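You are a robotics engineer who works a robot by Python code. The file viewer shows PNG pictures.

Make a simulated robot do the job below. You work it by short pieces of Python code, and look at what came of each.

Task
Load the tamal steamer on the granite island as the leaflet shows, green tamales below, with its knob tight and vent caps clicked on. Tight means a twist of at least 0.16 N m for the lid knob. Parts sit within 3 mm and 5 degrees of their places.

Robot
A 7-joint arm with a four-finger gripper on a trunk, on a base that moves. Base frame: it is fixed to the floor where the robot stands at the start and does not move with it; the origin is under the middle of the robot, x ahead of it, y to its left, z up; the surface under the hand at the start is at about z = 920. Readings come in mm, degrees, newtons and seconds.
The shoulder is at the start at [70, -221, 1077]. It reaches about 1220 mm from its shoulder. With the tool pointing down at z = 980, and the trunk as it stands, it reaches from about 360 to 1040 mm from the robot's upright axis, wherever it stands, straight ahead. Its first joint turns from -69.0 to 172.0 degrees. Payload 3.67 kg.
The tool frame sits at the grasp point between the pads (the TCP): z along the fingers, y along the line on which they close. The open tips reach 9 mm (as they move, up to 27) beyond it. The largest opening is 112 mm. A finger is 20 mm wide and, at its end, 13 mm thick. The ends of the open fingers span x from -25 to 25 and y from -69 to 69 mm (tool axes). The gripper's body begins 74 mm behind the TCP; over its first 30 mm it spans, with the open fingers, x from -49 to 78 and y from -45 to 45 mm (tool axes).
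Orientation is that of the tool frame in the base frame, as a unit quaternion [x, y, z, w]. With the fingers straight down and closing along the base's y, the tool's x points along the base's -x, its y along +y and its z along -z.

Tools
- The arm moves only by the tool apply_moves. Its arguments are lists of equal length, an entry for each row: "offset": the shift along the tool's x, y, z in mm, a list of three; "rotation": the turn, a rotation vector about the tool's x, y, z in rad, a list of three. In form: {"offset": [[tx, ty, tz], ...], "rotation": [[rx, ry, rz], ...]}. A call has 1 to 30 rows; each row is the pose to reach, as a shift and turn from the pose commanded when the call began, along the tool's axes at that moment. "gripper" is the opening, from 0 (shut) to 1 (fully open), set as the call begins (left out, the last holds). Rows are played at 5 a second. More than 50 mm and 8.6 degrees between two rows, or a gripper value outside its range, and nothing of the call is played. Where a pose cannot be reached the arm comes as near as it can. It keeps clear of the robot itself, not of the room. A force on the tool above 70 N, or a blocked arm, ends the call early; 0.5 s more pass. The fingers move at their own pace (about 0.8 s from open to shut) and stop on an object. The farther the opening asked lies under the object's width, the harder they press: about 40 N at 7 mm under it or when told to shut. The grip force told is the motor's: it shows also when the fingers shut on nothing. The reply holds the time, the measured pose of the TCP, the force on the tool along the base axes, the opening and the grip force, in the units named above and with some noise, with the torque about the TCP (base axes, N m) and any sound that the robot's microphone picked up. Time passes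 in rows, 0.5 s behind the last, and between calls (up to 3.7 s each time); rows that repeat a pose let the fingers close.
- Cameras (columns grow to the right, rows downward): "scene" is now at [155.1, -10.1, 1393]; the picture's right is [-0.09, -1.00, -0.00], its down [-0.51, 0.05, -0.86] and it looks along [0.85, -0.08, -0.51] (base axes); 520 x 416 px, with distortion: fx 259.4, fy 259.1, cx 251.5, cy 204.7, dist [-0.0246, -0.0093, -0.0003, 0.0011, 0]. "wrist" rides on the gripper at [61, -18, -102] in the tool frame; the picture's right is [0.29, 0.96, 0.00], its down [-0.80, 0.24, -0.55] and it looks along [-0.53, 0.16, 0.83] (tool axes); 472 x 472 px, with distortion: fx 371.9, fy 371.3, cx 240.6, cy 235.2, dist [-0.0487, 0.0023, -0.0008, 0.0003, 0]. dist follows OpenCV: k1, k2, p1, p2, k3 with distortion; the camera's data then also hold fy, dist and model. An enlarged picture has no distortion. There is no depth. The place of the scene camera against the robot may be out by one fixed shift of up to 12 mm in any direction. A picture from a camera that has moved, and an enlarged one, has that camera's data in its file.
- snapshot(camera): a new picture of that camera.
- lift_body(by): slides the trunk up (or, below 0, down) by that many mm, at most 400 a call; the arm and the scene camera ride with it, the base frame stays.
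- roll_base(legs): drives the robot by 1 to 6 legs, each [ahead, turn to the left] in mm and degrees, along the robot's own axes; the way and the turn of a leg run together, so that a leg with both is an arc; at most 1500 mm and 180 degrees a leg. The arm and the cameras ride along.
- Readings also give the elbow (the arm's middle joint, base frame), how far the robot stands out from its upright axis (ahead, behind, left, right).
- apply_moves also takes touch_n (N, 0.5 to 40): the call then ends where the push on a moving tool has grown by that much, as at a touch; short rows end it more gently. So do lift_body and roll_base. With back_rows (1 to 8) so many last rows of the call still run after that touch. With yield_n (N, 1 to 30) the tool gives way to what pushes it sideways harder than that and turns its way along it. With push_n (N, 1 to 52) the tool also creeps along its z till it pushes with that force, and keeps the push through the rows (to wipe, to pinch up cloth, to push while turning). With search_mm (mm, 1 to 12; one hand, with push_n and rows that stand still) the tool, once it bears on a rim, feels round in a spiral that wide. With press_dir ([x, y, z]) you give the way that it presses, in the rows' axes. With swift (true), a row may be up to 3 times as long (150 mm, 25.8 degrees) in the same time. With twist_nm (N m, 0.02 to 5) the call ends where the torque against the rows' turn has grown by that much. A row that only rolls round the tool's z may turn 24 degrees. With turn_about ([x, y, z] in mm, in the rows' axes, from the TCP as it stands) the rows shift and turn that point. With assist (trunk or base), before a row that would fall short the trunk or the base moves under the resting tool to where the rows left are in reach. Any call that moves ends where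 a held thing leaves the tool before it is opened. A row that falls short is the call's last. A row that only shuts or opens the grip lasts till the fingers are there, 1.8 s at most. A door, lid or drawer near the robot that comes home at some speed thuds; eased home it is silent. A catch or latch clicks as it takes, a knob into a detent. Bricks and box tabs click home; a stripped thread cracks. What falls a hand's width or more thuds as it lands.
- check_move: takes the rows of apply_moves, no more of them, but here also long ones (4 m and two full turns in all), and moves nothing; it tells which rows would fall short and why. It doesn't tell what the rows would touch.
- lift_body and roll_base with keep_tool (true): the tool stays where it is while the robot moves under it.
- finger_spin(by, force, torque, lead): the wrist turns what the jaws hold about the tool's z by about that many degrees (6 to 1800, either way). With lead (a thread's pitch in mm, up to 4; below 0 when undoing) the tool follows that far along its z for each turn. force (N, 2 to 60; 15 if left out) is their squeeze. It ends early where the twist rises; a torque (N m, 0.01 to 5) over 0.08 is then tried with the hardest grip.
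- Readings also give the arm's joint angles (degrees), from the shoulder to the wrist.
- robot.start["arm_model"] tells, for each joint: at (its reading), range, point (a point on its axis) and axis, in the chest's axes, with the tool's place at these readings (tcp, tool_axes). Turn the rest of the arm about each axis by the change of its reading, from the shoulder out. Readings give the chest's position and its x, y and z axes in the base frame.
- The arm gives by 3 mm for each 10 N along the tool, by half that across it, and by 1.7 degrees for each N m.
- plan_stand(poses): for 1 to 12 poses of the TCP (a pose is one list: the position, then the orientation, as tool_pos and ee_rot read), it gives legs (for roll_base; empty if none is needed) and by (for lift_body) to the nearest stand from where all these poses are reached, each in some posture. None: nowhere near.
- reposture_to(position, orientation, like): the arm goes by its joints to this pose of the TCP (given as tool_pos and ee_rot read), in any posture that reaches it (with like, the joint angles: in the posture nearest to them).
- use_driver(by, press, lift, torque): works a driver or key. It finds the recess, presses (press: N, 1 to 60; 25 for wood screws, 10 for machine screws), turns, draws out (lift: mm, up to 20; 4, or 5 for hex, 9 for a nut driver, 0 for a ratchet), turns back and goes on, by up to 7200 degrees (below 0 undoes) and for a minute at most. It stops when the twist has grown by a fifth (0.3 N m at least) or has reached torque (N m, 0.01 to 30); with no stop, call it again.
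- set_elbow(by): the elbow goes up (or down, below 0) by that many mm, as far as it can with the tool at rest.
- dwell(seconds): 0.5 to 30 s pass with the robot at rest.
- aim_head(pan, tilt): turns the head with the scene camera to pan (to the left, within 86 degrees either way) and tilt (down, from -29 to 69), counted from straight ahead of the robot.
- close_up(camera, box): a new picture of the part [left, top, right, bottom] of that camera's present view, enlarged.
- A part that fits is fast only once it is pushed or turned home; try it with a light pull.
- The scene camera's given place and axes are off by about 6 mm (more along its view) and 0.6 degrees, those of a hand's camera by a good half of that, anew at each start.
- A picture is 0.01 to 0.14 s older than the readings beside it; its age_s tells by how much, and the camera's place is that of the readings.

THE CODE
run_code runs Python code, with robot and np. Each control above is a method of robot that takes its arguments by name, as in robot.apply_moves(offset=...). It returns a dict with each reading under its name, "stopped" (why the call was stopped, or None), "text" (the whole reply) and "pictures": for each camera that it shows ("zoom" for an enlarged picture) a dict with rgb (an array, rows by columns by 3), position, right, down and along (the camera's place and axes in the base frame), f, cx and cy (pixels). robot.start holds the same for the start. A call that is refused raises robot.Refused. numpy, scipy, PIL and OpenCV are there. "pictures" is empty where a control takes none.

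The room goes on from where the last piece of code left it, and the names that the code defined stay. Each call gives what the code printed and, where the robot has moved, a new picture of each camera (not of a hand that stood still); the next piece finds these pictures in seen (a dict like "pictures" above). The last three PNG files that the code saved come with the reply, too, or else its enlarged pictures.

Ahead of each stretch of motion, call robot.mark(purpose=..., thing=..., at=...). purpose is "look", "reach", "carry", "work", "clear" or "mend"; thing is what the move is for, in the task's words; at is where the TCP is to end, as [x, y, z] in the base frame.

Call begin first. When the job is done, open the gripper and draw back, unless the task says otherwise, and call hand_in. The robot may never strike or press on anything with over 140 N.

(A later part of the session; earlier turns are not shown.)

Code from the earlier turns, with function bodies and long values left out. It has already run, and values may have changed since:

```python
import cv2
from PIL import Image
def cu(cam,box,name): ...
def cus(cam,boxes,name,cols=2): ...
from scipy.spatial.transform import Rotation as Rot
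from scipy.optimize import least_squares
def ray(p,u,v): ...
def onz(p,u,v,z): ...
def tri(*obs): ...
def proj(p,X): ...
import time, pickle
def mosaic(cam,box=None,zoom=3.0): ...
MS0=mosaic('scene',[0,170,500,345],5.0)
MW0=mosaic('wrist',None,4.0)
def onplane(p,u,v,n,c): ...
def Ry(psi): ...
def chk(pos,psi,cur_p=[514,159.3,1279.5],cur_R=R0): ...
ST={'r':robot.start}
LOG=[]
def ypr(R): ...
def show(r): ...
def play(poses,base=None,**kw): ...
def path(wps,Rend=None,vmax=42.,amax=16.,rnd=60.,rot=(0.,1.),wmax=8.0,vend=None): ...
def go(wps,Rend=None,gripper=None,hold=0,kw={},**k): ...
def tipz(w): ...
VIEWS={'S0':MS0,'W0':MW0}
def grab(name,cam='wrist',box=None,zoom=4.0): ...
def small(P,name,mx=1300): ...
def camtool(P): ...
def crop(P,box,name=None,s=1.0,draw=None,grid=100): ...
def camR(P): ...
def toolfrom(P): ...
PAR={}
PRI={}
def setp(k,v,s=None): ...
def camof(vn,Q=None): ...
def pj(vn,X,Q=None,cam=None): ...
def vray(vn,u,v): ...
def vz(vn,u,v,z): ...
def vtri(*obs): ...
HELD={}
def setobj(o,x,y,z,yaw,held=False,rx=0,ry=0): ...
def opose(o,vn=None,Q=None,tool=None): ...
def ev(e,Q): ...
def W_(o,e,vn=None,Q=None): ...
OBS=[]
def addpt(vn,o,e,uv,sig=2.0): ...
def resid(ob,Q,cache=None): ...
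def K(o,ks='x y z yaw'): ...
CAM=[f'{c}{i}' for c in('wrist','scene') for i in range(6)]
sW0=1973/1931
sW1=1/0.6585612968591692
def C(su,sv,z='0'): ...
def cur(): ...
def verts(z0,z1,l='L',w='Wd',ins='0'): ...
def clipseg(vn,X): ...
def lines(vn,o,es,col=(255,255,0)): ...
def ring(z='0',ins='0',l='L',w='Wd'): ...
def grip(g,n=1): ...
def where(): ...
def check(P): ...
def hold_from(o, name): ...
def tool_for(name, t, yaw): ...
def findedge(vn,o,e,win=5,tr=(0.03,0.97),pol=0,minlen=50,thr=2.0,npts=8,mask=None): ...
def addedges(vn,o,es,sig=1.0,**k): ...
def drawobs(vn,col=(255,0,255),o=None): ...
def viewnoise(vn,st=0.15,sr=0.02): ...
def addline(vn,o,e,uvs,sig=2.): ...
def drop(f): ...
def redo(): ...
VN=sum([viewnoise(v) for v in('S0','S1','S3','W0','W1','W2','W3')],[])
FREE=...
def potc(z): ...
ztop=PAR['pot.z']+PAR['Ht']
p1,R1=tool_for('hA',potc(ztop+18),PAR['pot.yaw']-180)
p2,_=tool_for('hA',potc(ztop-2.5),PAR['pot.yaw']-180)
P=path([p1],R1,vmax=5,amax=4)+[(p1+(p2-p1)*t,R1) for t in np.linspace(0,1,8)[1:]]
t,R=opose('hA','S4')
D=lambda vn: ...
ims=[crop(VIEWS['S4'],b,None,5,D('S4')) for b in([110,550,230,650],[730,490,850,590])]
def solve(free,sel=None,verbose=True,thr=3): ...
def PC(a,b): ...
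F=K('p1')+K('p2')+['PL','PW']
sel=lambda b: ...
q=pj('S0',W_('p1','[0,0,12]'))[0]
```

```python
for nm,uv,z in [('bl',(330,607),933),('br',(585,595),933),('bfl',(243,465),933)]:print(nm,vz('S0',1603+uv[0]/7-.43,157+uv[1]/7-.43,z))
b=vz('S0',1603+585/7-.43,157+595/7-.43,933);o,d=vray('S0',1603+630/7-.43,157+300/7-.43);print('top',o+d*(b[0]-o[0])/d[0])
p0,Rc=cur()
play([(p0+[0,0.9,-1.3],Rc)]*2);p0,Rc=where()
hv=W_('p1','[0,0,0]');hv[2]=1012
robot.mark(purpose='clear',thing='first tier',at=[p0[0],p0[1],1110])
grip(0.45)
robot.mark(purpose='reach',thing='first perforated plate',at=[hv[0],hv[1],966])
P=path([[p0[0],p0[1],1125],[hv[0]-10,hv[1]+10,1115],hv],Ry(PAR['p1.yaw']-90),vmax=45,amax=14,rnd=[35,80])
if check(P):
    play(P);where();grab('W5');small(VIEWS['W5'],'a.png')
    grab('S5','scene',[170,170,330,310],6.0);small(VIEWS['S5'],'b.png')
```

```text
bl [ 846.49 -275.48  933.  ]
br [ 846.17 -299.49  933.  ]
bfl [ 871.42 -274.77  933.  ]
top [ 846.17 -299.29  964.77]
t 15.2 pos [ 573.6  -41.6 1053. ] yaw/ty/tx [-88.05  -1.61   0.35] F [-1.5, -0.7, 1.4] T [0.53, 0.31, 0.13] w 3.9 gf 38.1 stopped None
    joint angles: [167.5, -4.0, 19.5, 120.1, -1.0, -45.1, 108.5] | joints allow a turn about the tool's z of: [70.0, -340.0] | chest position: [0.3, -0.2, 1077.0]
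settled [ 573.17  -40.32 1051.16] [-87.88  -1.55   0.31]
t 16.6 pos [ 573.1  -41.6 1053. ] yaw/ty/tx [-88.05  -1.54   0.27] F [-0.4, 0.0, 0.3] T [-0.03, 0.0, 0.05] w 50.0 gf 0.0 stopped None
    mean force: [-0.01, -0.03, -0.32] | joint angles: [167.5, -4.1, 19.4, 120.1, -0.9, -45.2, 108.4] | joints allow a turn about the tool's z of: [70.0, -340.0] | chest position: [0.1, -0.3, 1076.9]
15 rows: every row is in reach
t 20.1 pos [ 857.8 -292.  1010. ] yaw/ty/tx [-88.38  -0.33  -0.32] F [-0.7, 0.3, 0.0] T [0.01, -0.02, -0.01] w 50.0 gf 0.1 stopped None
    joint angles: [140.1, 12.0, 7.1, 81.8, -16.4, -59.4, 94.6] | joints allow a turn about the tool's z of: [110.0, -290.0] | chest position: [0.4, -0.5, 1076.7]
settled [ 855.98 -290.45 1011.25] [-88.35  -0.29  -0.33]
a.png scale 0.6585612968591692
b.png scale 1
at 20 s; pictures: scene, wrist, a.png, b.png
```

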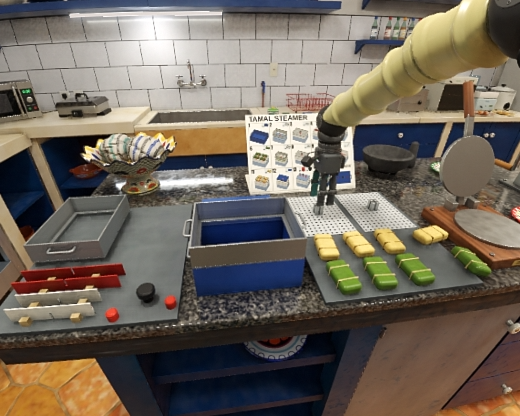

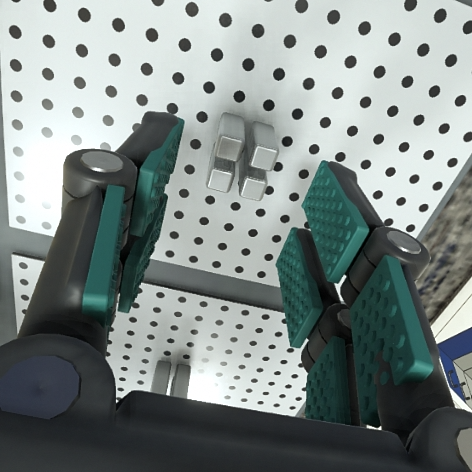

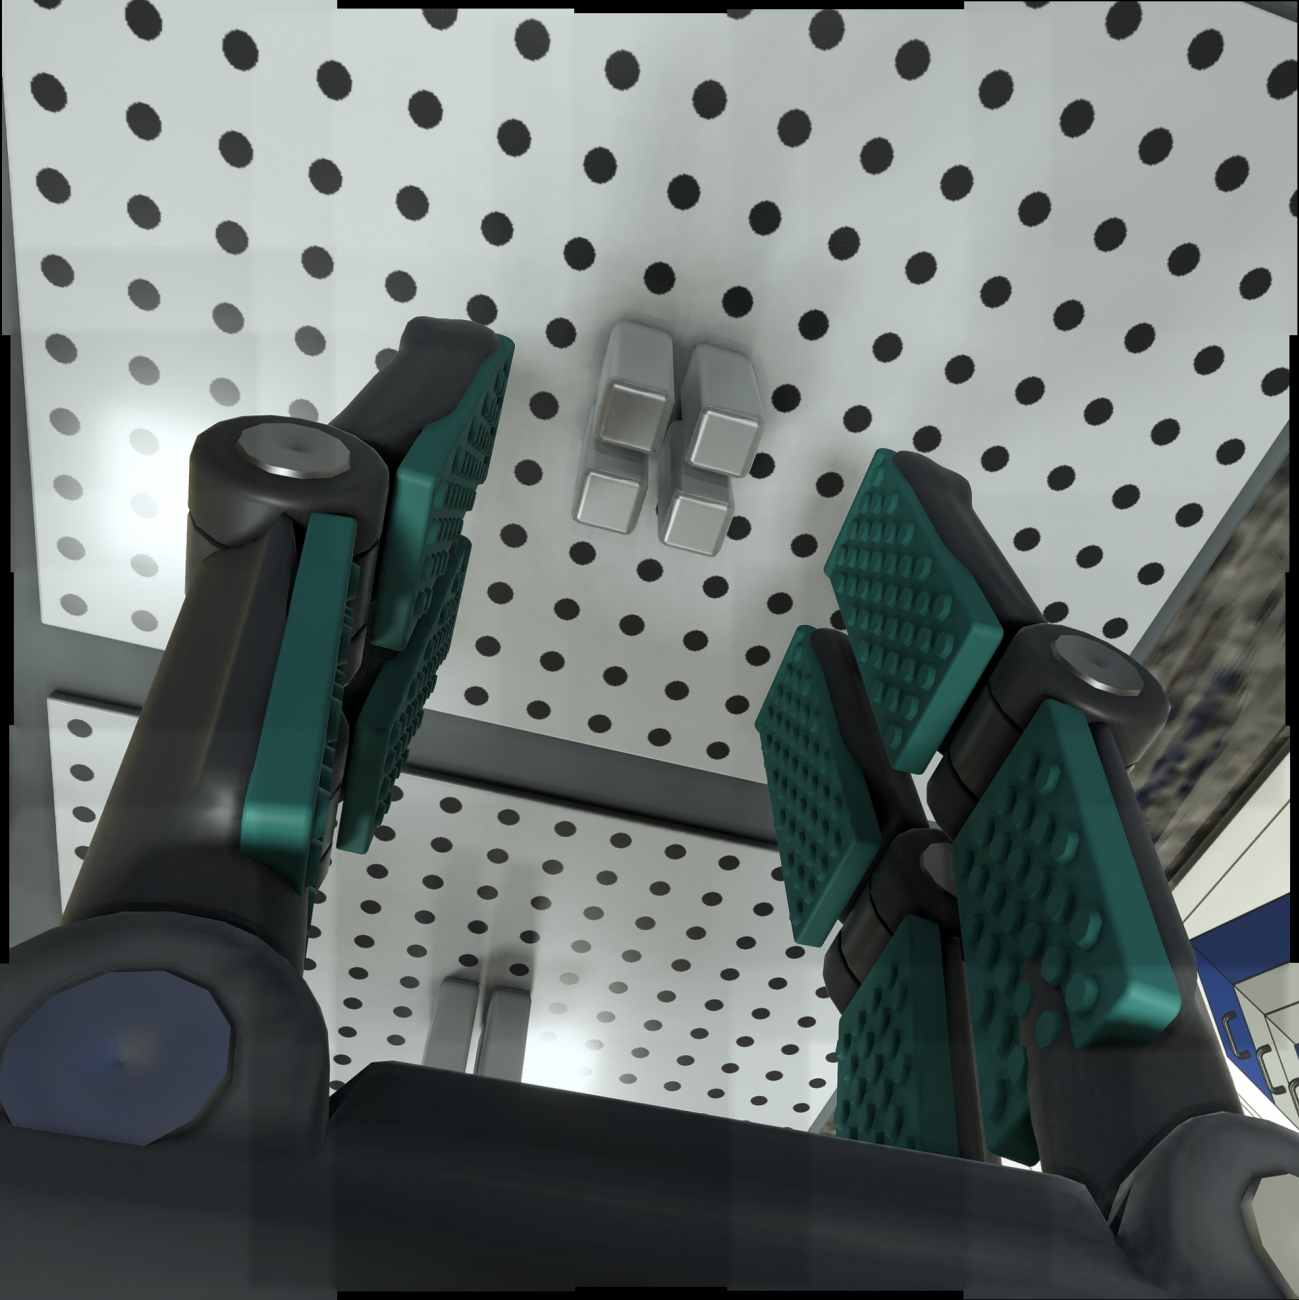

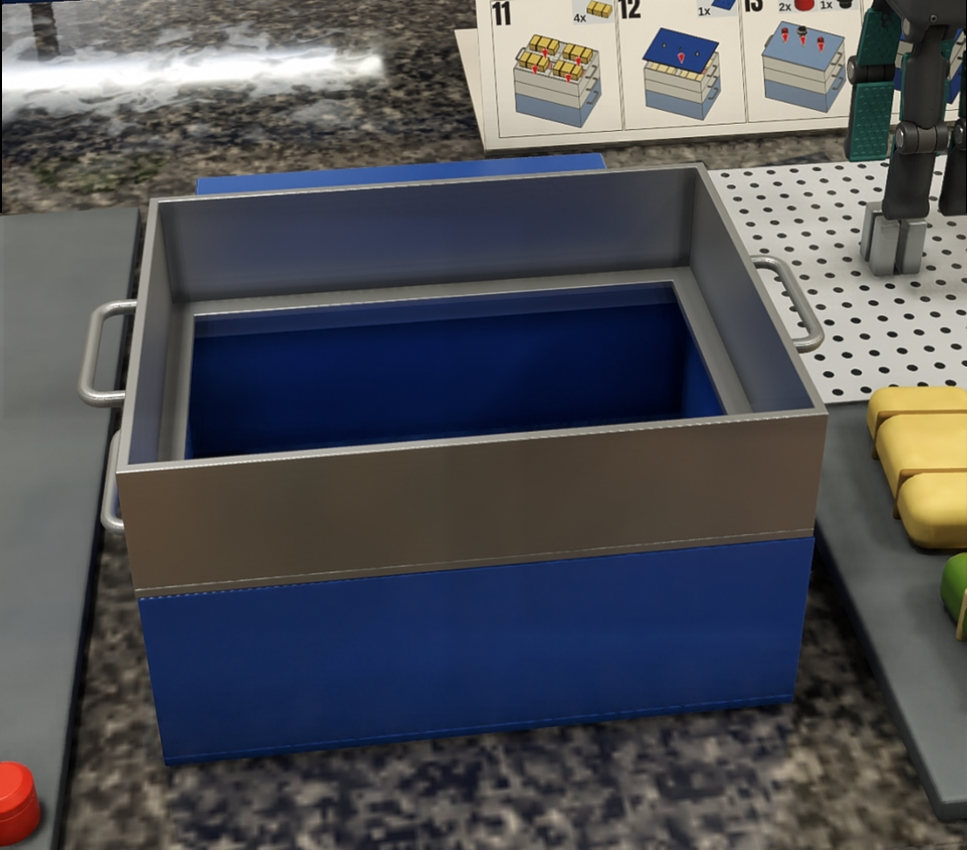

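```python
r=ST['r'];print(r['pictures'].keys())
if 'wrist' in r['pictures']:
    p,R=toolfrom(r['pictures']['wrist']);print('reply cam',p,ypr(R),r['tool_pos'])
sn=robot.snapshot(camera='wrist');print(sn.keys(),sn['text'])
def holes(vn,o,z='0',amin=60,amax=6000):
    P=VIEWS[vn];g=cv2.GaussianBlur(P['rgb'].astype(np.float32).mean(2),(0,0),1)
    k=int(P['f']/20)|1;bg=cv2.morphologyEx(g,cv2.MORPH_CLOSE,cv2.getStructuringElement(cv2.MORPH_ELLIPSE,(k,k)))
    m=((g<0.6*bg)&(bg>60)).astype(np.uint8);cs,_=cv2.findContours(m,cv2.RETR_LIST,cv2.CHAIN_APPROX_NONE);out=[]
    t,R=opose(o,vn)
    for c in cs:
        a=cv2.contourArea(c)
        if a<amin or a>amax or len(c)<8:continue
        (u,v),(e1,e2),_=cv2.fitEllipse(c)
        if abs(a/(np.pi*e1*e2/4)-1)>0.03:continue
        oo,d=vray(vn,u,v);s=(t-oo)@R[:,2]/(d@R[:,2]);X=R.T@(oo+s*d-t)
        dia=max(e1,e2)*s*(d@camof(vn)[1][:,2])/P['f']
        if s>0 and abs(X[0])<115 and abs(X[1])<85:out.append((u,v,X[0],X[1],dia))
    return np.array(out)
h=holes('W5','p1');print(len(h));print(np.sort(h[:,2]).round(1));print(np.sort(h[:,3]).round(1));print(np.median(h[:,4]))
```

```text
dict_keys([])
dict_keys(['stopped', 'text', 'taken', 'pictures']) taken
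96
[-108.1 -108.1 -108.1 -108.1  -93.8  -93.7  -93.7  -93.7  -79.4  -79.3  -79.3  -79.2  -64.9  -64.9  -64.8  -64.8  -50.5  -50.5  -50.4  -36.1  -36.1  -36.
  -36.   -21.7  -21.6  -21.6  -21.5  -21.5  -21.4  -21.4  -21.3  -21.3  -21.2   -7.2   -7.2   -7.1   -7.    -6.9   -6.9   -6.8    7.2    7.3    7.3    7.5
    7.6    7.6    7.7   21.6   21.7   21.7   21.8   21.8   22.    22.    22.1   22.1   22.2   22.2   36.1   36.1   36.2   36.2   36.3   36.3   36.4   36.5
   36.5   36.5   36.6   50.6   50.6   50.7   50.7   50.8   65.    65.    65.1   65.1   65.2   65.2   79.5   79.6   79.6   79.7   79.7   79.8   94.    94.1
   94.1   94.2   94.3   94.3  108.6  108.7  108.8  108.8]
[-78.  -78.  -77.9 -77.9 -77.9 -63.8 -63.8 -63.8 -63.7 -63.7 -49.6 -49.6 -49.6 -49.6 -49.5 -35.5 -35.4 -35.4 -35.4 -35.4 -21.2 -21.  -20.9 -20.9 -20.7 -20.7
  -7.   -7.   -6.9  -6.9  -6.8  -6.7  -6.7  -6.6  -6.6  -6.5   7.1   7.1   7.2   7.2   7.2   7.3   7.3   7.4   7.5   7.5   7.5   7.6   7.6   7.6  21.2  21.3
  21.3  21.4  21.4  21.4  21.5  21.5  21.6  21.6  21.6  21.7  21.7  21.7  21.8  21.8  35.7  35.8  35.8  35.8  35.9  35.9  36.   36.   36.1  36.1  36.1  36.2
  36.2  36.3  50.   50.1  50.1  50.2  50.2  50.3  50.3  50.4  50.4  50.4  64.4  64.4  64.5  64.5  64.6  78.7]
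5.792905859072574
at 20 s; pictures: none, as the robot has not moved
```

```python
def resid(ob,Q,cache=None):
    cache={} if cache is None else cache;vn=ob['vn'];o=ob['o']
    if vn not in cache:cache[vn]=camof(vn,Q)
    key=(o,vn if HELD[o] else None)
    if key not in cache:cache[key]=opose(o,vn,Q)
    t,R=cache[key];q=pj(vn,ev(ob['e'],Q)@R.T+t,cam=cache[vn])
    if ob['kind']=='p':return (q[0]-ob['uv'])
    if ob['kind']=='P':return (q-ob['uv']).ravel()
    d=q[1]-q[0];n=np.array([-d[1],d[0]])/np.linalg.norm(d);return (ob['uv']-q[0])@n
def addholes(vn,o,tol=2.5,sig=1.5,**k):
    drop(lambda b:b['vn']==vn and b['o']==o and b['kind']=='P')
    h=holes(vn,o,**k);pu,pv=PAR['PL']/16,PAR['PW']/12
    i=np.floor(h[:,2]/pu)+.5;j=np.floor(h[:,3]/pv)+.5;m=(np.hypot(h[:,2]-i*pu,h[:,3]-j*pv)<tol)&(np.abs(h[:,4]-5.8)<1.2)
    e='np.c_[np.array(%s)*PL/16,np.array(%s)*PW/12,np.zeros(%d)]'%(i[m].tolist(),j[m].tolist(),m.sum())
    OBS.append(dict(vn=vn,o=o,kind='P',e=e,uv=h[m,:2],sig=sig));print(vn,o,'holes',m.sum(),'of',len(h))
addholes('W5','p1');addholes('W5','p2',amin=30);addholes('S0','p1',amin=12);addholes('S0','p2',amin=12)
addedges('W5','p1',ring('0','0','PL','PW')[:3],win=8,minlen=150)
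setobj('TA',PAR['pot.x'],PAR['pot.y'],1058,PAR['pot.yaw'])
for uv,e in [((117,471),C(1,1)),((827,413),C(-1,1)),((704,163),C(-1,-1)),((150,199),C(1,-1))]:addpt('S5','TA',e,uv)
solve(K('TA'),lambda b:b['o']=='TA')
addedges('S5','TA',ring()+ring('0','tw')+ring('zl','tw+led')[:3]+verts('0','-Ht')[::3],win=3,minlen=80)
addedges('S5','pot',[ring()[3],ring('-Hp')[3]]+verts('0','-Hp')[::3],win=3,minlen=80)
VN+=viewnoise('W5')+viewnoise('S5')
PRI['PL']=(230,3);PRI['PW']=(170,3)
FREE+=K('TA')+K('p1')+K('p2')+['PL','PW']
t=time.time();solve(FREE+VN,thr=99);print(time.time()-t)
for b in OBS:
    if b['o'] in('p1','p2'):print(b['vn'],b['o'],b['kind'],np.sqrt(np.mean(resid(b,PAR)**2)).round(2),end='; ')
print([round(PAR[f'W5.d{i}'],2) for i in range(6)])
for uv in [(615,382),(667,392),(650,452),(598,441),(705,410),(760,420),(745,477),(689,466),(589,471),(641,482),(626,533),(574,522),(678,494),(730,505),(715,556),(662,545)]:
    t,R=opose('p1');print(R.T@(vz('W5',uv[0]*sW1,uv[1]*sW1,t[2]+32)-t))
```

```text
W5 p1 holes 96 of 96
W5 p2 holes 60 of 61
Traceback (most recent call last):
  File "code21", line 17, in <module>
    addholes('W5','p1');addholes('W5','p2',amin=30);addholes('S0','p1',amin=12);addholes('S0','p2',amin=12)
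                                                    ~~~~~~~~^^^^^^^^^^^^^^^^^^^
  File "code21", line 14, in addholes
    i=np.floor(h[:,2]/pu)+.5;j=np.floor(h[:,3]/pv)+.5;m=(np.hypot(h[:,2]-i*pu,h[:,3]-j*pv)<tol)&(np.abs(h[:,4]-5.8)<1.2)
               ~^^^^^
IndexError: too many indices for array: array is 1-dimensional, but 2 were indexed
at 20 s; pictures: none, as the robot has not moved
```

```python
addedges('W5','p1',ring('0','0','PL','PW')[:3],win=8,minlen=150)
setobj('TA',PAR['pot.x'],PAR['pot.y'],1058,PAR['pot.yaw'])
for uv,e in [((117,471),C(1,1)),((827,413),C(-1,1)),((704,163),C(-1,-1)),((150,199),C(1,-1))]:addpt('S5','TA',e,uv)
solve(K('TA'),lambda b:b['o']=='TA')
addedges('S5','TA',ring()+ring('0','tw')+ring('zl','tw+led')[:3]+verts('0','-Ht')[::3],win=3,minlen=80)
addedges('S5','pot',[ring()[3],ring('-Hp')[3]]+verts('0','-Hp')[::3],win=3,minlen=80)
VN+=viewnoise('W5')+viewnoise('S5')
PRI['PL']=(230,3);PRI['PW']=(170,3)
FREE+=K('TA')+K('p1')+K('p2')+['PL','PW']
t=time.time();solve(FREE+VN,thr=99);print(time.time()-t)
for b in OBS:
    if b['o'] in('p1','p2'):print(b['vn'],b['o'],b['kind'],np.sqrt(np.mean(resid(b,PAR)**2)).round(2),end='; ')
print([round(PAR[f'W5.d{i}'],2) for i in range(6)])
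for uv in [(615,382),(667,392),(650,452),(598,441),(705,410),(760,420),(745,477),(689,466),(589,471),(641,482),(626,533),(574,522),(678,494),(730,505),(715,556),(662,545)]:
    t,R=opose('p1');print(R.T@(vz('W5',uv[0]*sW1,uv[1]*sW1,t[2]+32)-t),end=' ')
```

```text
TA.x=664.14±1.41  TA.y=-37.91±0.40  TA.z=1056.97±1.05  TA.yaw=91.83±0.20
n 4 rms 1.15
wrist0=2.27±0.16  wrist1=-5.27±0.48  wrist2=0.98±0.82  wrist3=0.01±0.03  wrist4=-0.01±0.03  wrist5=0.02±0.03  scene0=-2.70±0.57  scene1=-0.57±0.82  scene2=10.10±0.53  scene3=0.38±0.03  scene4=-0.25±0.04  scene5=0.04±0.03  pot.x=662.15±0.26  pot.y=-38.05±0.17  pot.z=1001.76±0.98  pot.yaw=91.92±0.05  tA.x=816.87±0.38  tA.y=221.08±0.19  tA.z=996.18±1.00  tA.yaw=1.99±0.04  tB.x=810.61±0.47  tB.y=415.60±0.39  tB.z=995.96±1.03  tB.yaw=2.00±0.06  lid.x=902.36±0.72  lid.y=-30.12±0.47  lid.z=932.69±1.30  lid.yaw=92.02±0.22  hA.x=-0.98±0.22  hA.y=89.69±0.27  hA.z=6.61±0.94  hA.yaw=-0.02±0.07  hA.rx=-1.34±0.05  hA.ry=-0.37±0.07  L=240.48±0.22  Wd=180.08±0.19  Hp=84.32±0.18  Ht=55.25±0.40  LL=246.54±1.21  LW=185.47±1.00  vy=70.26±0.44  vh=12.97±0.75  xo=24.56±0.19  xi=5.34±0.22  hw1=18.92±0.16  hw1t=17.31±0.23  zt1=-25.87±0.67  zp1=17.49±0.85  ky1=29.94±0.30  kz1=22.49±1.09  kx=26.18±0.46  tw=3.65±0.03  twp=3.71±0.05  led=10.50±0.15  zl=-51.59±0.19  TA.x=662.49±0.39  TA.y=-37.24±0.22  TA.z=1057.56±0.98  TA.yaw=91.97±0.08  p1.x=857.65±0.25  p1.y=-286.23±0.26  p1.z=933.49±0.98  p1.yaw=1.97±0.04  p2.x=864.12±0.28  p2.y=-476.43±0.45  p2.z=933.97±0.98  p2.yaw=1.94±0.06  PL=229.97±0.32  PW=169.96±0.24
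n 210 rms 1.67
6.073882579803467
S0 p1 p 1.77; S0 p1 p 0.95; S0 p1 p 0.09; S0 p2 p 0.43; S0 p2 p 2.79; S0 p2 p 1.11; S0 p2 p 1.58; S0 p1 e 0.49; S0 p1 e 0.21; S0 p1 e 0.03; S0 p1 e 0.78; S0 p2 e 0.09; S0 p2 e 0.56; S0 p2 e 0.66; S0 p2 e 0.16; W5 p1 P 0.77; W5 p2 P 0.3; W5 p1 e 1.3; W5 p1 e 1.03; W5 p1 e 1.37; [-0.09, -0.01, 0.11, -0.0, -0.03, -0.0]
[-11.57  11.92  32.  ] [-3.54 12.64 32.  ] [-3.36  2.53 32.  ] [-11.72   2.01  32.  ] [ 2.91 11.55 32.  ] [11.62 12.41 32.  ] [12.5   2.69 32.  ] [ 3.28  1.98 32.  ] [-11.85  -3.33  32.  ] [-3.34 -2.84 32.  ] [ -3.25 -12.41  32.  ] [-12.05 -12.85  32.  ] [ 3.01 -3.19 32.  ] [11.76 -2.69 32.  ] [ 12.34 -12.4   32.  ] [  3.14 -12.89  32.  ]
at 20 s; pictures: none, as the robot has not moved
```

```python
g=W_('p1','[0,0,0]');g[2]+=32.5
robot.mark(purpose='reach',thing='first perforated plate',at=g.tolist())
go([[g[0],g[1],995],g],Ry(PAR['p1.yaw']-90),vmax=16,amax=8,hold=1);where()
r=grip(0.0);p0,_=where()
hold_from('p1','hp1')
if 20<r['width']<28:
    pT,RT=tool_for('hp1',[PAR['TA.x'],PAR['TA.y'],1076],PAR['TA.yaw']);print(pT,ypr(RT))
    P=path([[p0[0],p0[1],1135],[pT[0],pT[1],1135],pT],RT,vmax=36,amax=9,rnd=[70,25],rot=(0.2,0.93),wmax=7.5)
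    if check(P):
        robot.mark(purpose='carry',thing='first perforated plate',at=[pT[0],pT[1],1041])
        play(P);where()
        grab('W6');small(VIEWS['W6'],'a.png');grab('S6','scene',[170,160,330,300],6.0);small(VIEWS['S6'],'b.png')
```

```text
t 21.9 pos [ 860.2 -286.5  966. ] yaw/ty/tx [-88.38   0.08   0.24] F [0.6, 0.0, 0.5] T [0.02, 0.01, 0.05] w 50.0 gf 0.0 stopped None
    joint angles: [137.1, 12.3, 7.7, 82.5, -16.9, -56.4, 95.4] | joints allow a turn about the tool's z of: [110.0, -290.0] | chest position: [0.4, -0.5, 1077.1]
settled [ 860.54 -284.66  966.56] [-88.35   0.22   0.16]
t 23.1 pos [ 859.1 -285.1  967.3] yaw/ty/tx [-88.38   0.17   0.32] F [0.6, 0.2, 0.6] T [0.0, -0.26, 0.03] w 26.1 gf 39.9 stopped None
    mean force: [0.29, 0.17, 0.98] | joint angles: [137.2, 12.2, 7.7, 82.5, -16.8, -56.5, 95.3] | joints allow a turn about the tool's z of: [110.0, -290.0] | chest position: [0.3, -0.5, 1077.1]
settled [ 859.09 -284.04  967.58] [-88.38   0.24   0.23]
hp1 [  2.28  -1.37 -34.09] 90.3481282084093 [ 0.23 -0.23 -0.  ]
[ 660.3   -35.79 1110.09] [ 1.62  0.23 -0.24]
25 rows: every row is in reach
t 28.7 pos [ 660.9  -39.6 1109.1] yaw/ty/tx [ 1.83  0.11 -0.23] F [-0.6, -1.5, -1.4] T [0.02, -0.01, 0.0] w 26.1 gf 39.2 stopped None
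    joint angles: [152.7, 14.9, 36.9, 104.8, -30.9, -64.1, 42.6] | joints allow a turn about the tool's z of: [140.0, -240.0] | chest position: [0.4, -0.4, 1077.1]
settled [ 660.35  -38.7  1108.62] [ 1.73  0.04 -0.4 ]
a.png scale 0.6585612968591692
b.png scale 1
at 29 s; pictures: scene, wrist, a.png, b.png
```

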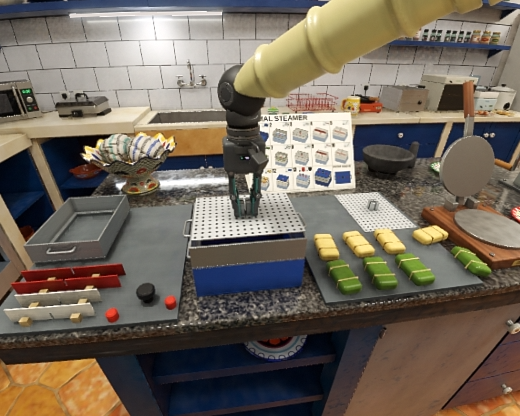

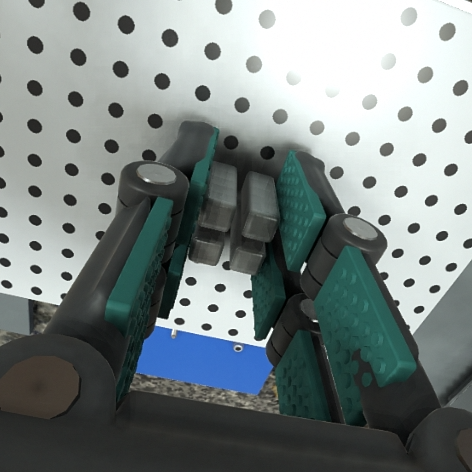

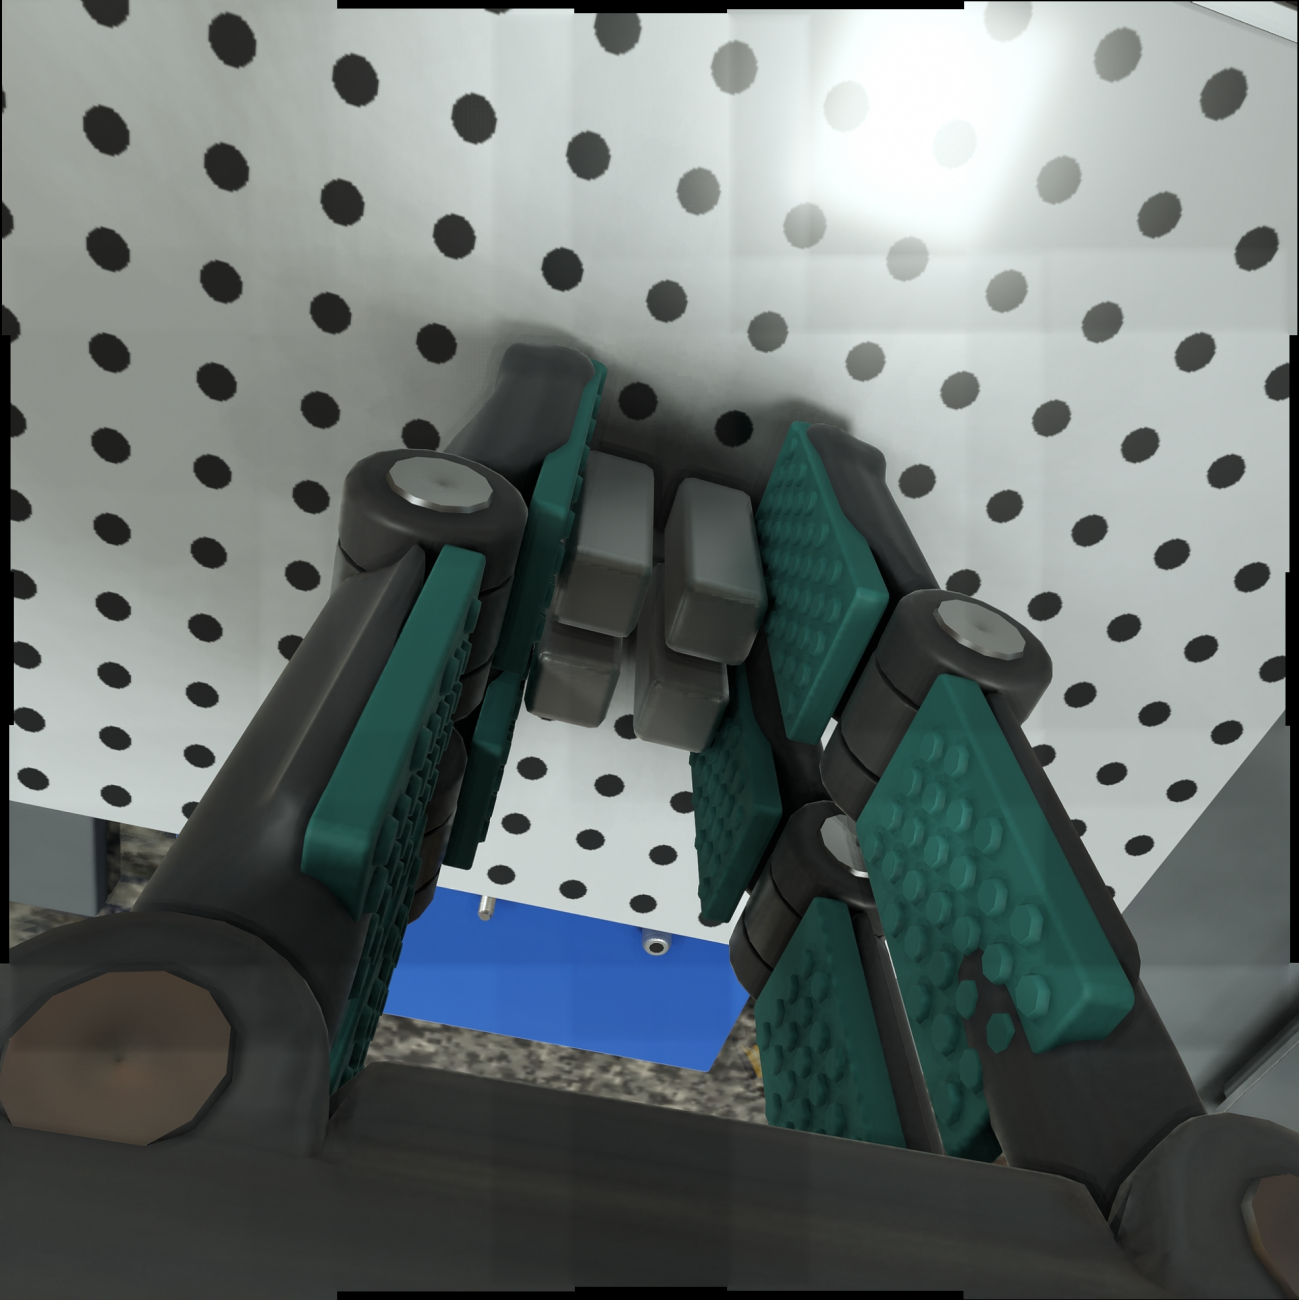

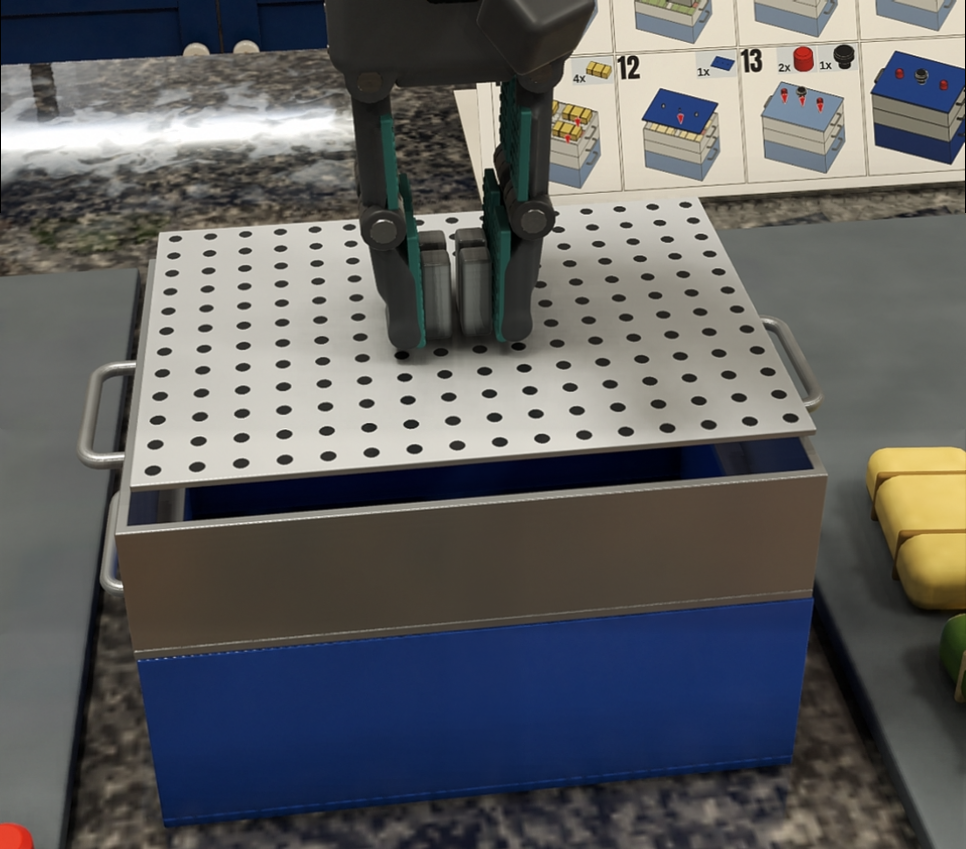

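```python
r=robot.dwell(seconds=1.0);ST['r']=r;show(r);where()
for l in LOG:print(l['time_s'],l['tool_pos'],l['joint angles'])
PAR['hp1.y']=0
addholes('W6','hp1',amax=12000,tol=4);solve(K('hp1','x y z yaw rx ry'),lambda b:b['o']=='hp1')
addholes('W6','hp1',amax=12000)
addedges('S6','hp1',ring('0','0','PL','PW'),win=4,minlen=80);addedges('W6','hp1',ring('0','0','PL','PW')[:2],win=5,minlen=150)
addedges('S6','TA',[ring()[3]]+verts('0','-Ht')[::3],win=3,minlen=80)
addpt('W6','lid','[vy,0,vh]',np.array((656,947))*sW1,2);addpt('W6','lid','[LL/2,-LW/2,0]',np.array((709,1072))*sW1,2)
VN+=viewnoise('W6')+viewnoise('S6');FREE+=K('hp1','x y z yaw rx ry')
solve(FREE+VN,thr=99)
t,R=opose('hp1','W6');print('plate in room',t,Rot.from_matrix(R).as_euler('zyx',degrees=True))
```

```text
t 29.7 pos [ 660.9  -39.6 1109.2] yaw/ty/tx [ 1.83  0.11 -0.23] F [0.0, 0.1, -1.5] T [-0.04, 0.04, -0.02] w 26.1 gf 39.9 stopped None
    mean force: [-0.11, 0.01, -1.64] | joint angles: [152.7, 14.9, 36.9, 104.8, -30.9, -64.1, 42.6] | chest position: [0.5, -0.4, 1077.1]
settled [ 660.46  -38.74 1108.72] [ 1.72  0.04 -0.42]
3.1 [849.0, 131.7, 1044.4] [130.3, -4.9, 39.0, 66.4, -27.4, -71.2, 38.0]
4.8 [820.4, 132.1, 989.9] [130.8, -4.9, 37.5, 74.2, -27.6, -64.6, 40.4]
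5.6 [820.8, 132.1, 989.4] [130.7, -4.9, 37.5, 74.2, -27.5, -64.6, 40.3]
11.4 [570.1, -42.1, 1091.7] [169.5, -2.7, 19.7, 117.2, -0.4, -52.2, 108.1]
14.6 [573.6, -43.8, 1051.9] [167.5, -3.9, 19.3, 120.2, -1.1, -45.1, 108.4]
15.2 [573.6, -41.6, 1053.0] [167.5, -4.0, 19.5, 120.1, -1.0, -45.1, 108.5]
16.6 [573.1, -41.6, 1053.0] [167.5, -4.1, 19.4, 120.1, -0.9, -45.2, 108.4]
20.1 [857.8, -292.0, 1010.0] [140.1, 12.0, 7.1, 81.8, -16.4, -59.4, 94.6]
21.9 [860.2, -286.5, 966.0] [137.1, 12.3, 7.7, 82.5, -16.9, -56.4, 95.4]
23.1 [859.1, -285.1, 967.3] [137.2, 12.2, 7.7, 82.5, -16.8, -56.5, 95.3]
28.7 [660.9, -39.6, 1109.1] [152.7, 14.9, 36.9, 104.8, -30.9, -64.1, 42.6]
W6 hp1 holes 63 of 63
hp1.x=2.67±0.02  hp1.y=0.58±0.02  hp1.z=-34.18±0.04  hp1.yaw=90.23±0.02  hp1.rx=0.22±0.04  hp1.ry=-0.29±0.05
n 1 rms 1.7
W6 hp1 holes 63 of 63
wrist0=2.33±0.15  wrist1=-5.44±0.47  wrist2=1.09±0.81  wrist3=-0.02±0.03  wrist4=-0.01±0.03  wrist5=0.02±0.03  scene0=-3.02±0.54  scene1=-0.97±0.80  scene2=10.18±0.53  scene3=0.36±0.03  scene4=-0.23±0.04  scene5=0.05±0.03  pot.x=662.07±0.23  pot.y=-37.94±0.16  pot.z=1001.96±0.95  pot.yaw=91.90±0.05  tA.x=816.75±0.35  tA.y=221.02±0.18  tA.z=996.38±0.97  tA.yaw=1.98±0.04  tB.x=810.48±0.45  tB.y=415.38±0.36  tB.z=996.20±1.00  tB.yaw=1.99±0.06  lid.x=902.48±0.58  lid.y=-30.12±0.45  lid.z=932.85±1.15  lid.yaw=91.94±0.16  hA.x=-1.11±0.20  hA.y=89.59±0.25  hA.z=6.81±0.93  hA.yaw=-0.02±0.07  hA.rx=-1.36±0.05  hA.ry=-0.36±0.07  L=240.38±0.20  Wd=179.93±0.17  Hp=84.28±0.18  Ht=55.19±0.40  LL=246.46±1.05  LW=185.94±0.76  vy=70.21±0.43  vh=12.58±0.56  xo=24.56±0.19  xi=5.33±0.22  hw1=18.92±0.16  hw1t=17.31±0.23  zt1=-25.87±0.67  zp1=17.44±0.85  ky1=29.88±0.30  kz1=22.57±1.08  kx=26.26±0.45  tw=3.64±0.03  twp=3.70±0.05  led=10.50±0.15  zl=-51.58±0.19  TA.x=662.50±0.35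  TA.y=-37.09±0.19  TA.z=1057.82±0.96  TA.yaw=91.96±0.07  p1.x=857.75±0.23  p1.y=-286.26±0.25  p1.z=933.27±0.96  p1.yaw=1.97±0.04  p2.x=864.23±0.26  p2.y=-476.56±0.41  p2.z=933.84±0.97  p2.yaw=1.94±0.06  PL=230.11±0.25  PW=170.08±0.19  hp1.x=2.56±0.28  hp1.y=0.63±0.18  hp1.z=-34.67±0.94  hp1.yaw=90.21±0.04  hp1.rx=0.13±0.04  hp1.ry=-0.20±0.04
n 222 rms 1.66
plate in room [ 662.86  -38.24 1073.94] [91.94 -0.15 -0.27]
at 30 s; pictures: scene, wrist
```

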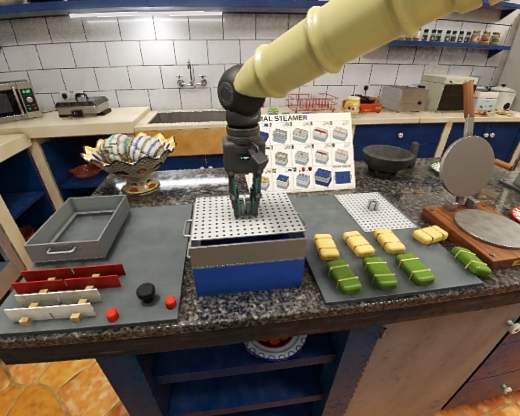

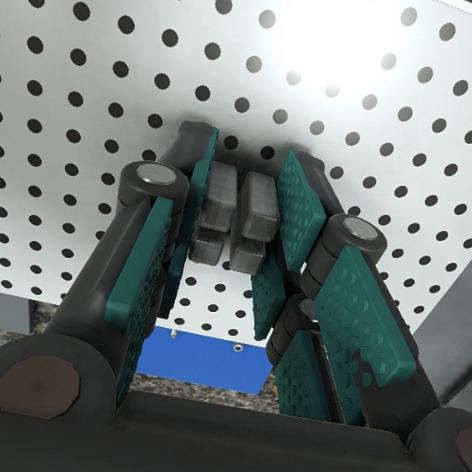

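```python
FREE+=['hand.x','hand.y'];solve(FREE+VN,verbose=False)
print({k:round(PAR[k],2) for k in CAM+['hand.x','hand.y']+K('TA')+K('hp1')})
CMD=[None]
def play(poses,base=None,**kw):
    p0,Rc=cur() if base is None else base
    off=[Rc.inv().apply(p-p0).tolist() for p,R in poses];rot=[(Rc.inv()*R).as_rotvec().tolist() for p,R in poses]
    r=robot.apply_moves(offset=off,rotation=rot,**kw);ST['r']=r;show(r)
    if CMD[0] is not None:
        cp,cR=CMD[0];CMD[0]=(cp+cR.apply(off[-1]),cR*Rot.from_rotvec(rot[-1]))
    p,R=cur()
    if CMD[0] is not None:
        if r['stopped']:CMD[0][0][2]=p[2]
        print('    at',p,ypr(R),' off aim',p-poses[-1][0],' meas-cmd',p-CMD[0][0],ypr(R)-ypr(CMD[0][1]))
    LOG.append(dict({k:v for k,v in r.items() if k!='pictures'},off=off,rot=rot,meas=(p,R),cmd=CMD[0] and (CMD[0][0].copy(),CMD[0][1])))
    return r
CMD[0]=cur()
def inroom(o):
    t,R=opose(o,tool=cur());e=Rot.from_matrix(R).as_euler('zyx',degrees=True);print(o,'in room',t,e);return t,e
pT,RT=tool_for('hp1',[PAR['TA.x'],PAR['TA.y']-0.4,PAR['TA.z']+6],PAR['TA.yaw'])
play(path([pT],RT,vmax=4,amax=3));inroom('hp1')
```

```text
{'wrist0': 3.02, 'wrist1': -5.06, 'wrist2': 0.55, 'wrist3': -0.01, 'wrist4': 0.01, 'wrist5': -0.08, 'scene0': -2.97, 'scene1': -1.54, 'scene2': 9.54, 'scene3': 0.36, 'scene4': -0.29, 'scene5': -0.02, 'hand.x': 0.28, 'hand.y': 1.24, 'TA.x': 662.92, 'TA.y': -36.56, 'TA.z': 1058.14, 'TA.yaw': 92.06, 'hp1.x': 2.43, 'hp1.y': 1.26, 'hp1.z': -34.0, 'hp1.yaw': 90.3}
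t 30.9 pos [ 659.   -37.3 1100. ] yaw/ty/tx [1.83 0.12 0.11] F [0.2, -0.3, -1.7] T [0.03, 0.01, -0.03] w 26.1 gf 39.5 stopped None
    joint angles: [152.2, 14.9, 36.6, 105.5, -31.0, -62.7, 42.7] | joints allow a turn about the tool's z of: [140.0, -240.0] | chest position: [0.4, -0.3, 1077.1]
    at [ 659.69  -36.79 1098.1 ] [1.74 0.02 0.03]  off aim [-0.96  1.45 -0.05]  meas-cmd [-0.96  1.45 -0.05] [-0.01 -0.18  0.13]
hp1 in room [ 662.07  -35.43 1064.1 ] [92.04 -0.18  0.13]
at 31 s; pictures: scene, wrist
```

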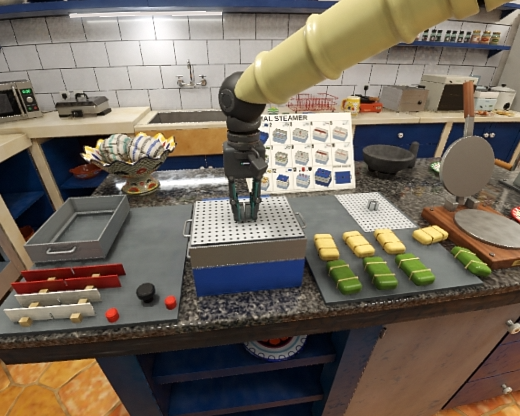

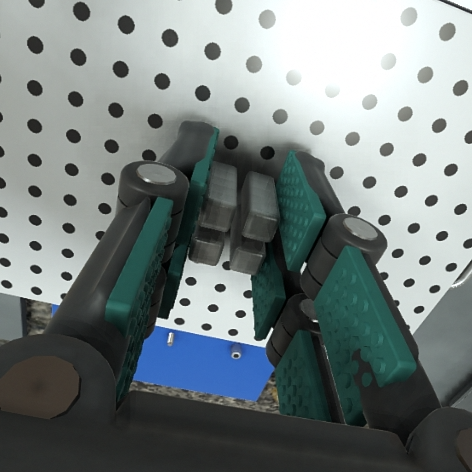

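```python
pT,RT=tool_for('hp1',[PAR['TA.x']-0.15,PAR['TA.y']+0.2,PAR['TA.z']+4],PAR['TA.yaw'])
_,Rc=cur()
zs=list(np.arange(-4,-50,-4.8))+[-50.5,-53,-55]
P=[(pT,Rc)]+[(pT+[0,0,z],Rc) for z in zs]
robot.mark(purpose='carry',thing='first perforated plate',at=P[-1][0].tolist())
play(P,touch_n=4);inroom('hp1')
grab('W7');small(VIEWS['W7'],'a.png')
```

```text
t 34.4 pos [ 660.   -38.8 1044.8] yaw/ty/tx [ 1.83  0.23 -0.  ] F [-0.4, -0.2, -2.0] T [0.03, 0.01, -0.01] w 26.1 gf 39.0 stopped stopped in row 14: the force on the tool changed by as much as was asked; the commanded pose now lies on the row's line, as far along as the tool got
    joint angles: [149.6, 13.9, 34.9, 108.2, -33.0, -57.2, 44.0] | joints allow a turn about the tool's z of: [140.0, -240.0] | chest position: [0.4, -0.4, 1076.9] | stopped in row 14: the force on the tool changed by as much as was asked; the commanded pose now lies on the row's line, as far along as the tool got
    at [ 659.39  -38.69 1044.02] [ 1.81  0.17 -0.01]  off aim [-1.11 -1.05  2.88]  meas-cmd [-1.89  0.53  0.  ] [ 0.05 -0.03  0.09]
hp1 in room [ 661.68  -37.35 1010.02] [92.11 -0.03  0.09]
a.png scale 0.6585612968591692
at 34 s; pictures: scene, wrist, a.png
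```

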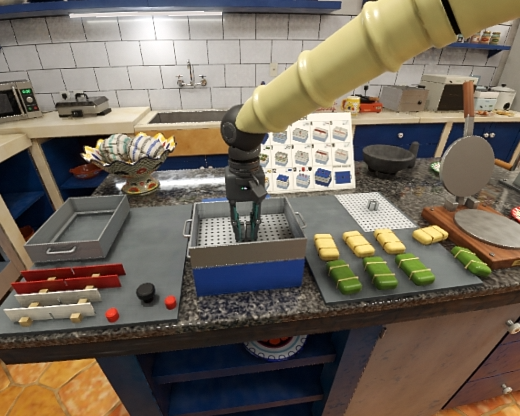

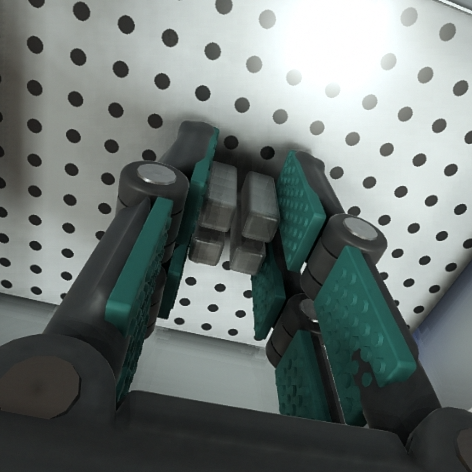

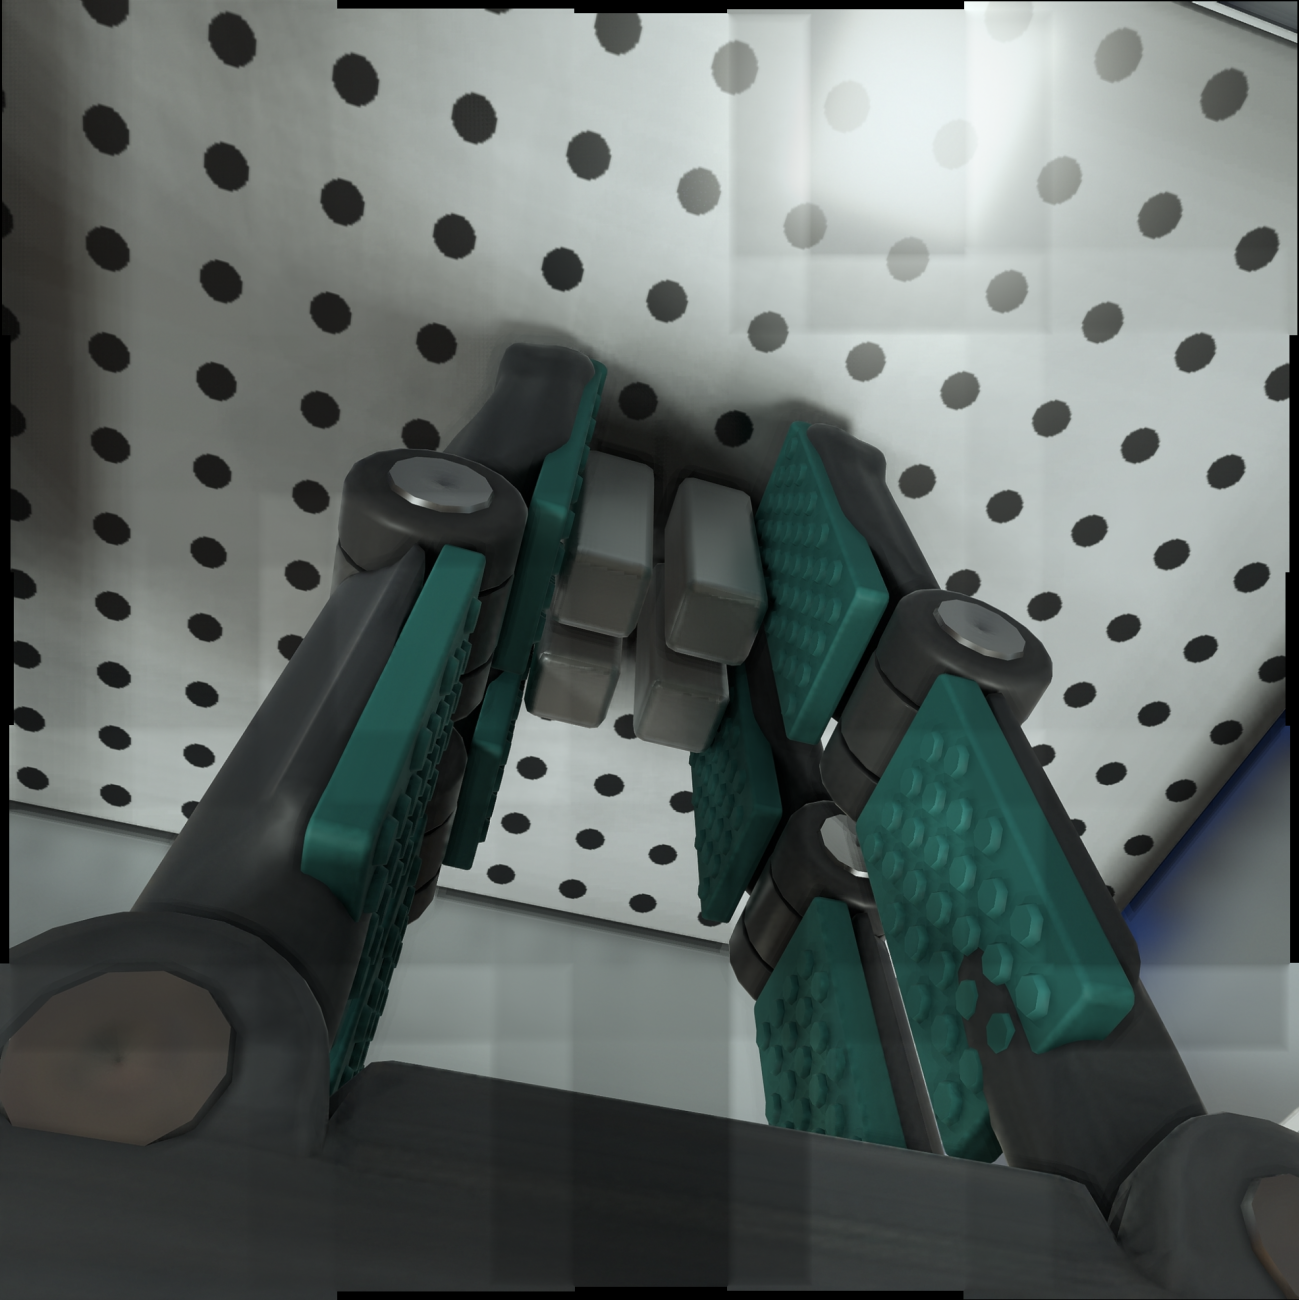

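```python
t,e=inroom('hp1');setobj('P1',*t,e[0])
for k,v in dict(RL=226,SL=166,sh=33,st=3).items():setp(k,v)
setobj('w1',520,362,965,92);setobj('w2',556,363,965,92);setobj('r1',592,364,965,92);setobj('r2',628,365,965,92)
# u=+y, v=-x ; z=0 is the top edge
def SC(l,a,b,z='0'):return f'[{a}*{l}/2,{b}*st/2,{z}]'
pts={'w1':('SL',[('S0',(511,694),-1,1,'0'),('S0',(32,743),1,1,'0'),('S0',(537,753),-1,1,'-sh'),('S0',(74,801),1,1,'-sh'),('W0',(1378,479),-1,1,'0'),('W0',(1374,488),-1,-1,'0'),('W0',(1907,625),1,1,'0'),('W0',(1903,633),1,-1,'0'),('W0',(1352,447),-1,1,'-sh')]),
'w2':('SL',[('S0',(546,621),-1,1,'0'),('S0',(98,663),1,1,'0'),('S0',(572,679),-1,1,'-sh'),('W0',(1329,601),-1,1,'0'),('W0',(1326,609),-1,-1,'0'),('W0',(1837,735),1,1,'0'),('W0',(1833,742),1,-1,'0'),('W0',(1307,562),-1,1,'-sh')]),
'r1':('RL',[('S0',(653,548),-1,1,'0'),('S0',(80,600),1,1,'0'),('S0',(672,605),-1,1,'-sh'),('W0',(1191,689),-1,1,'0'),('W0',(1188,697),-1,-1,'0'),('W0',(1856,855),1,1,'0'),('W0',(1177,645),-1,1,'-sh')]),
'r2':('RL',[('S0',(678,490),-1,1,'0'),('S0',(136,537),1,1,'0'),('S0',(696,545),-1,1,'-sh'),('W0',(1153,792),-1,1,'0'),('W0',(1151,799),-1,-1,'0'),('W0',(1143,744),-1,1,'-sh')])}
for o,(l,ps) in pts.items():
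    for vn,uv,a,b,z in ps:addpt(vn,o,SC(l,a,b,z),np.array(uv)*(sW0 if vn=='W0' else 1))
SF=sum([K(o) for o in pts],[])+['RL','SL','sh','st'];solve(SF,lambda b:b['o'] in pts)
print('block',vtri(('S0',405,769),('W0',1449*sW0,475*sW0)),vtri(('S0',455,742),('W0',1449*sW0,475*sW0)),vtri(('S0',440,766),('W0',1462*sW0,441*sW0)),vtri(('S0',402,770),('W0',1509*sW0,456*sW0)))
crop(MS0,[330,490,470,620],'a.png',6);crop(MS0,[260,650,480,810],'b.png',5)
crop(MW0,[1330,400,1700,950],'c.png',2)
```

```text
hp1 in room [ 661.68  -37.35 1010.02] [92.11 -0.03  0.09]
w1.x=523.10±0.32  w1.y=364.71±0.50  w1.z=967.28±0.83  w1.yaw=92.15±0.15  w2.x=559.62±0.41  w2.y=366.31±0.56  w2.z=966.77±0.95  w2.yaw=92.04±0.17  r1.x=595.79±0.63  r1.y=367.24±0.71  r1.z=967.03±1.13  r1.yaw=92.11±0.17  r2.x=632.02±0.95  r2.y=368.58±0.77  r2.z=966.94±1.23  r2.yaw=92.06±0.30  RL=228.27±0.86  SL=168.43±0.47  sh=35.29±0.55  st=2.37±0.30
n 30 rms 1.4
block (array([519.76, 317.26, 937.91]), [7.54, 7.54]) (array([522.2 , 306.81, 945.29]), [0.69, 0.69]) (array([512.06, 306.83, 944.97]), [0.06, 0.06]) (array([512.31, 321.88, 943.9 ]), [0.45, 0.45])
a.png origin 330 490 scale 6 (780, 840, 3)
b.png origin 260 650 scale 5 (800, 1100, 3)
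c.png origin 1330 400 scale 2 (1100, 740, 3)
at 34 s; pictures: a.png, b.png, c.png
```

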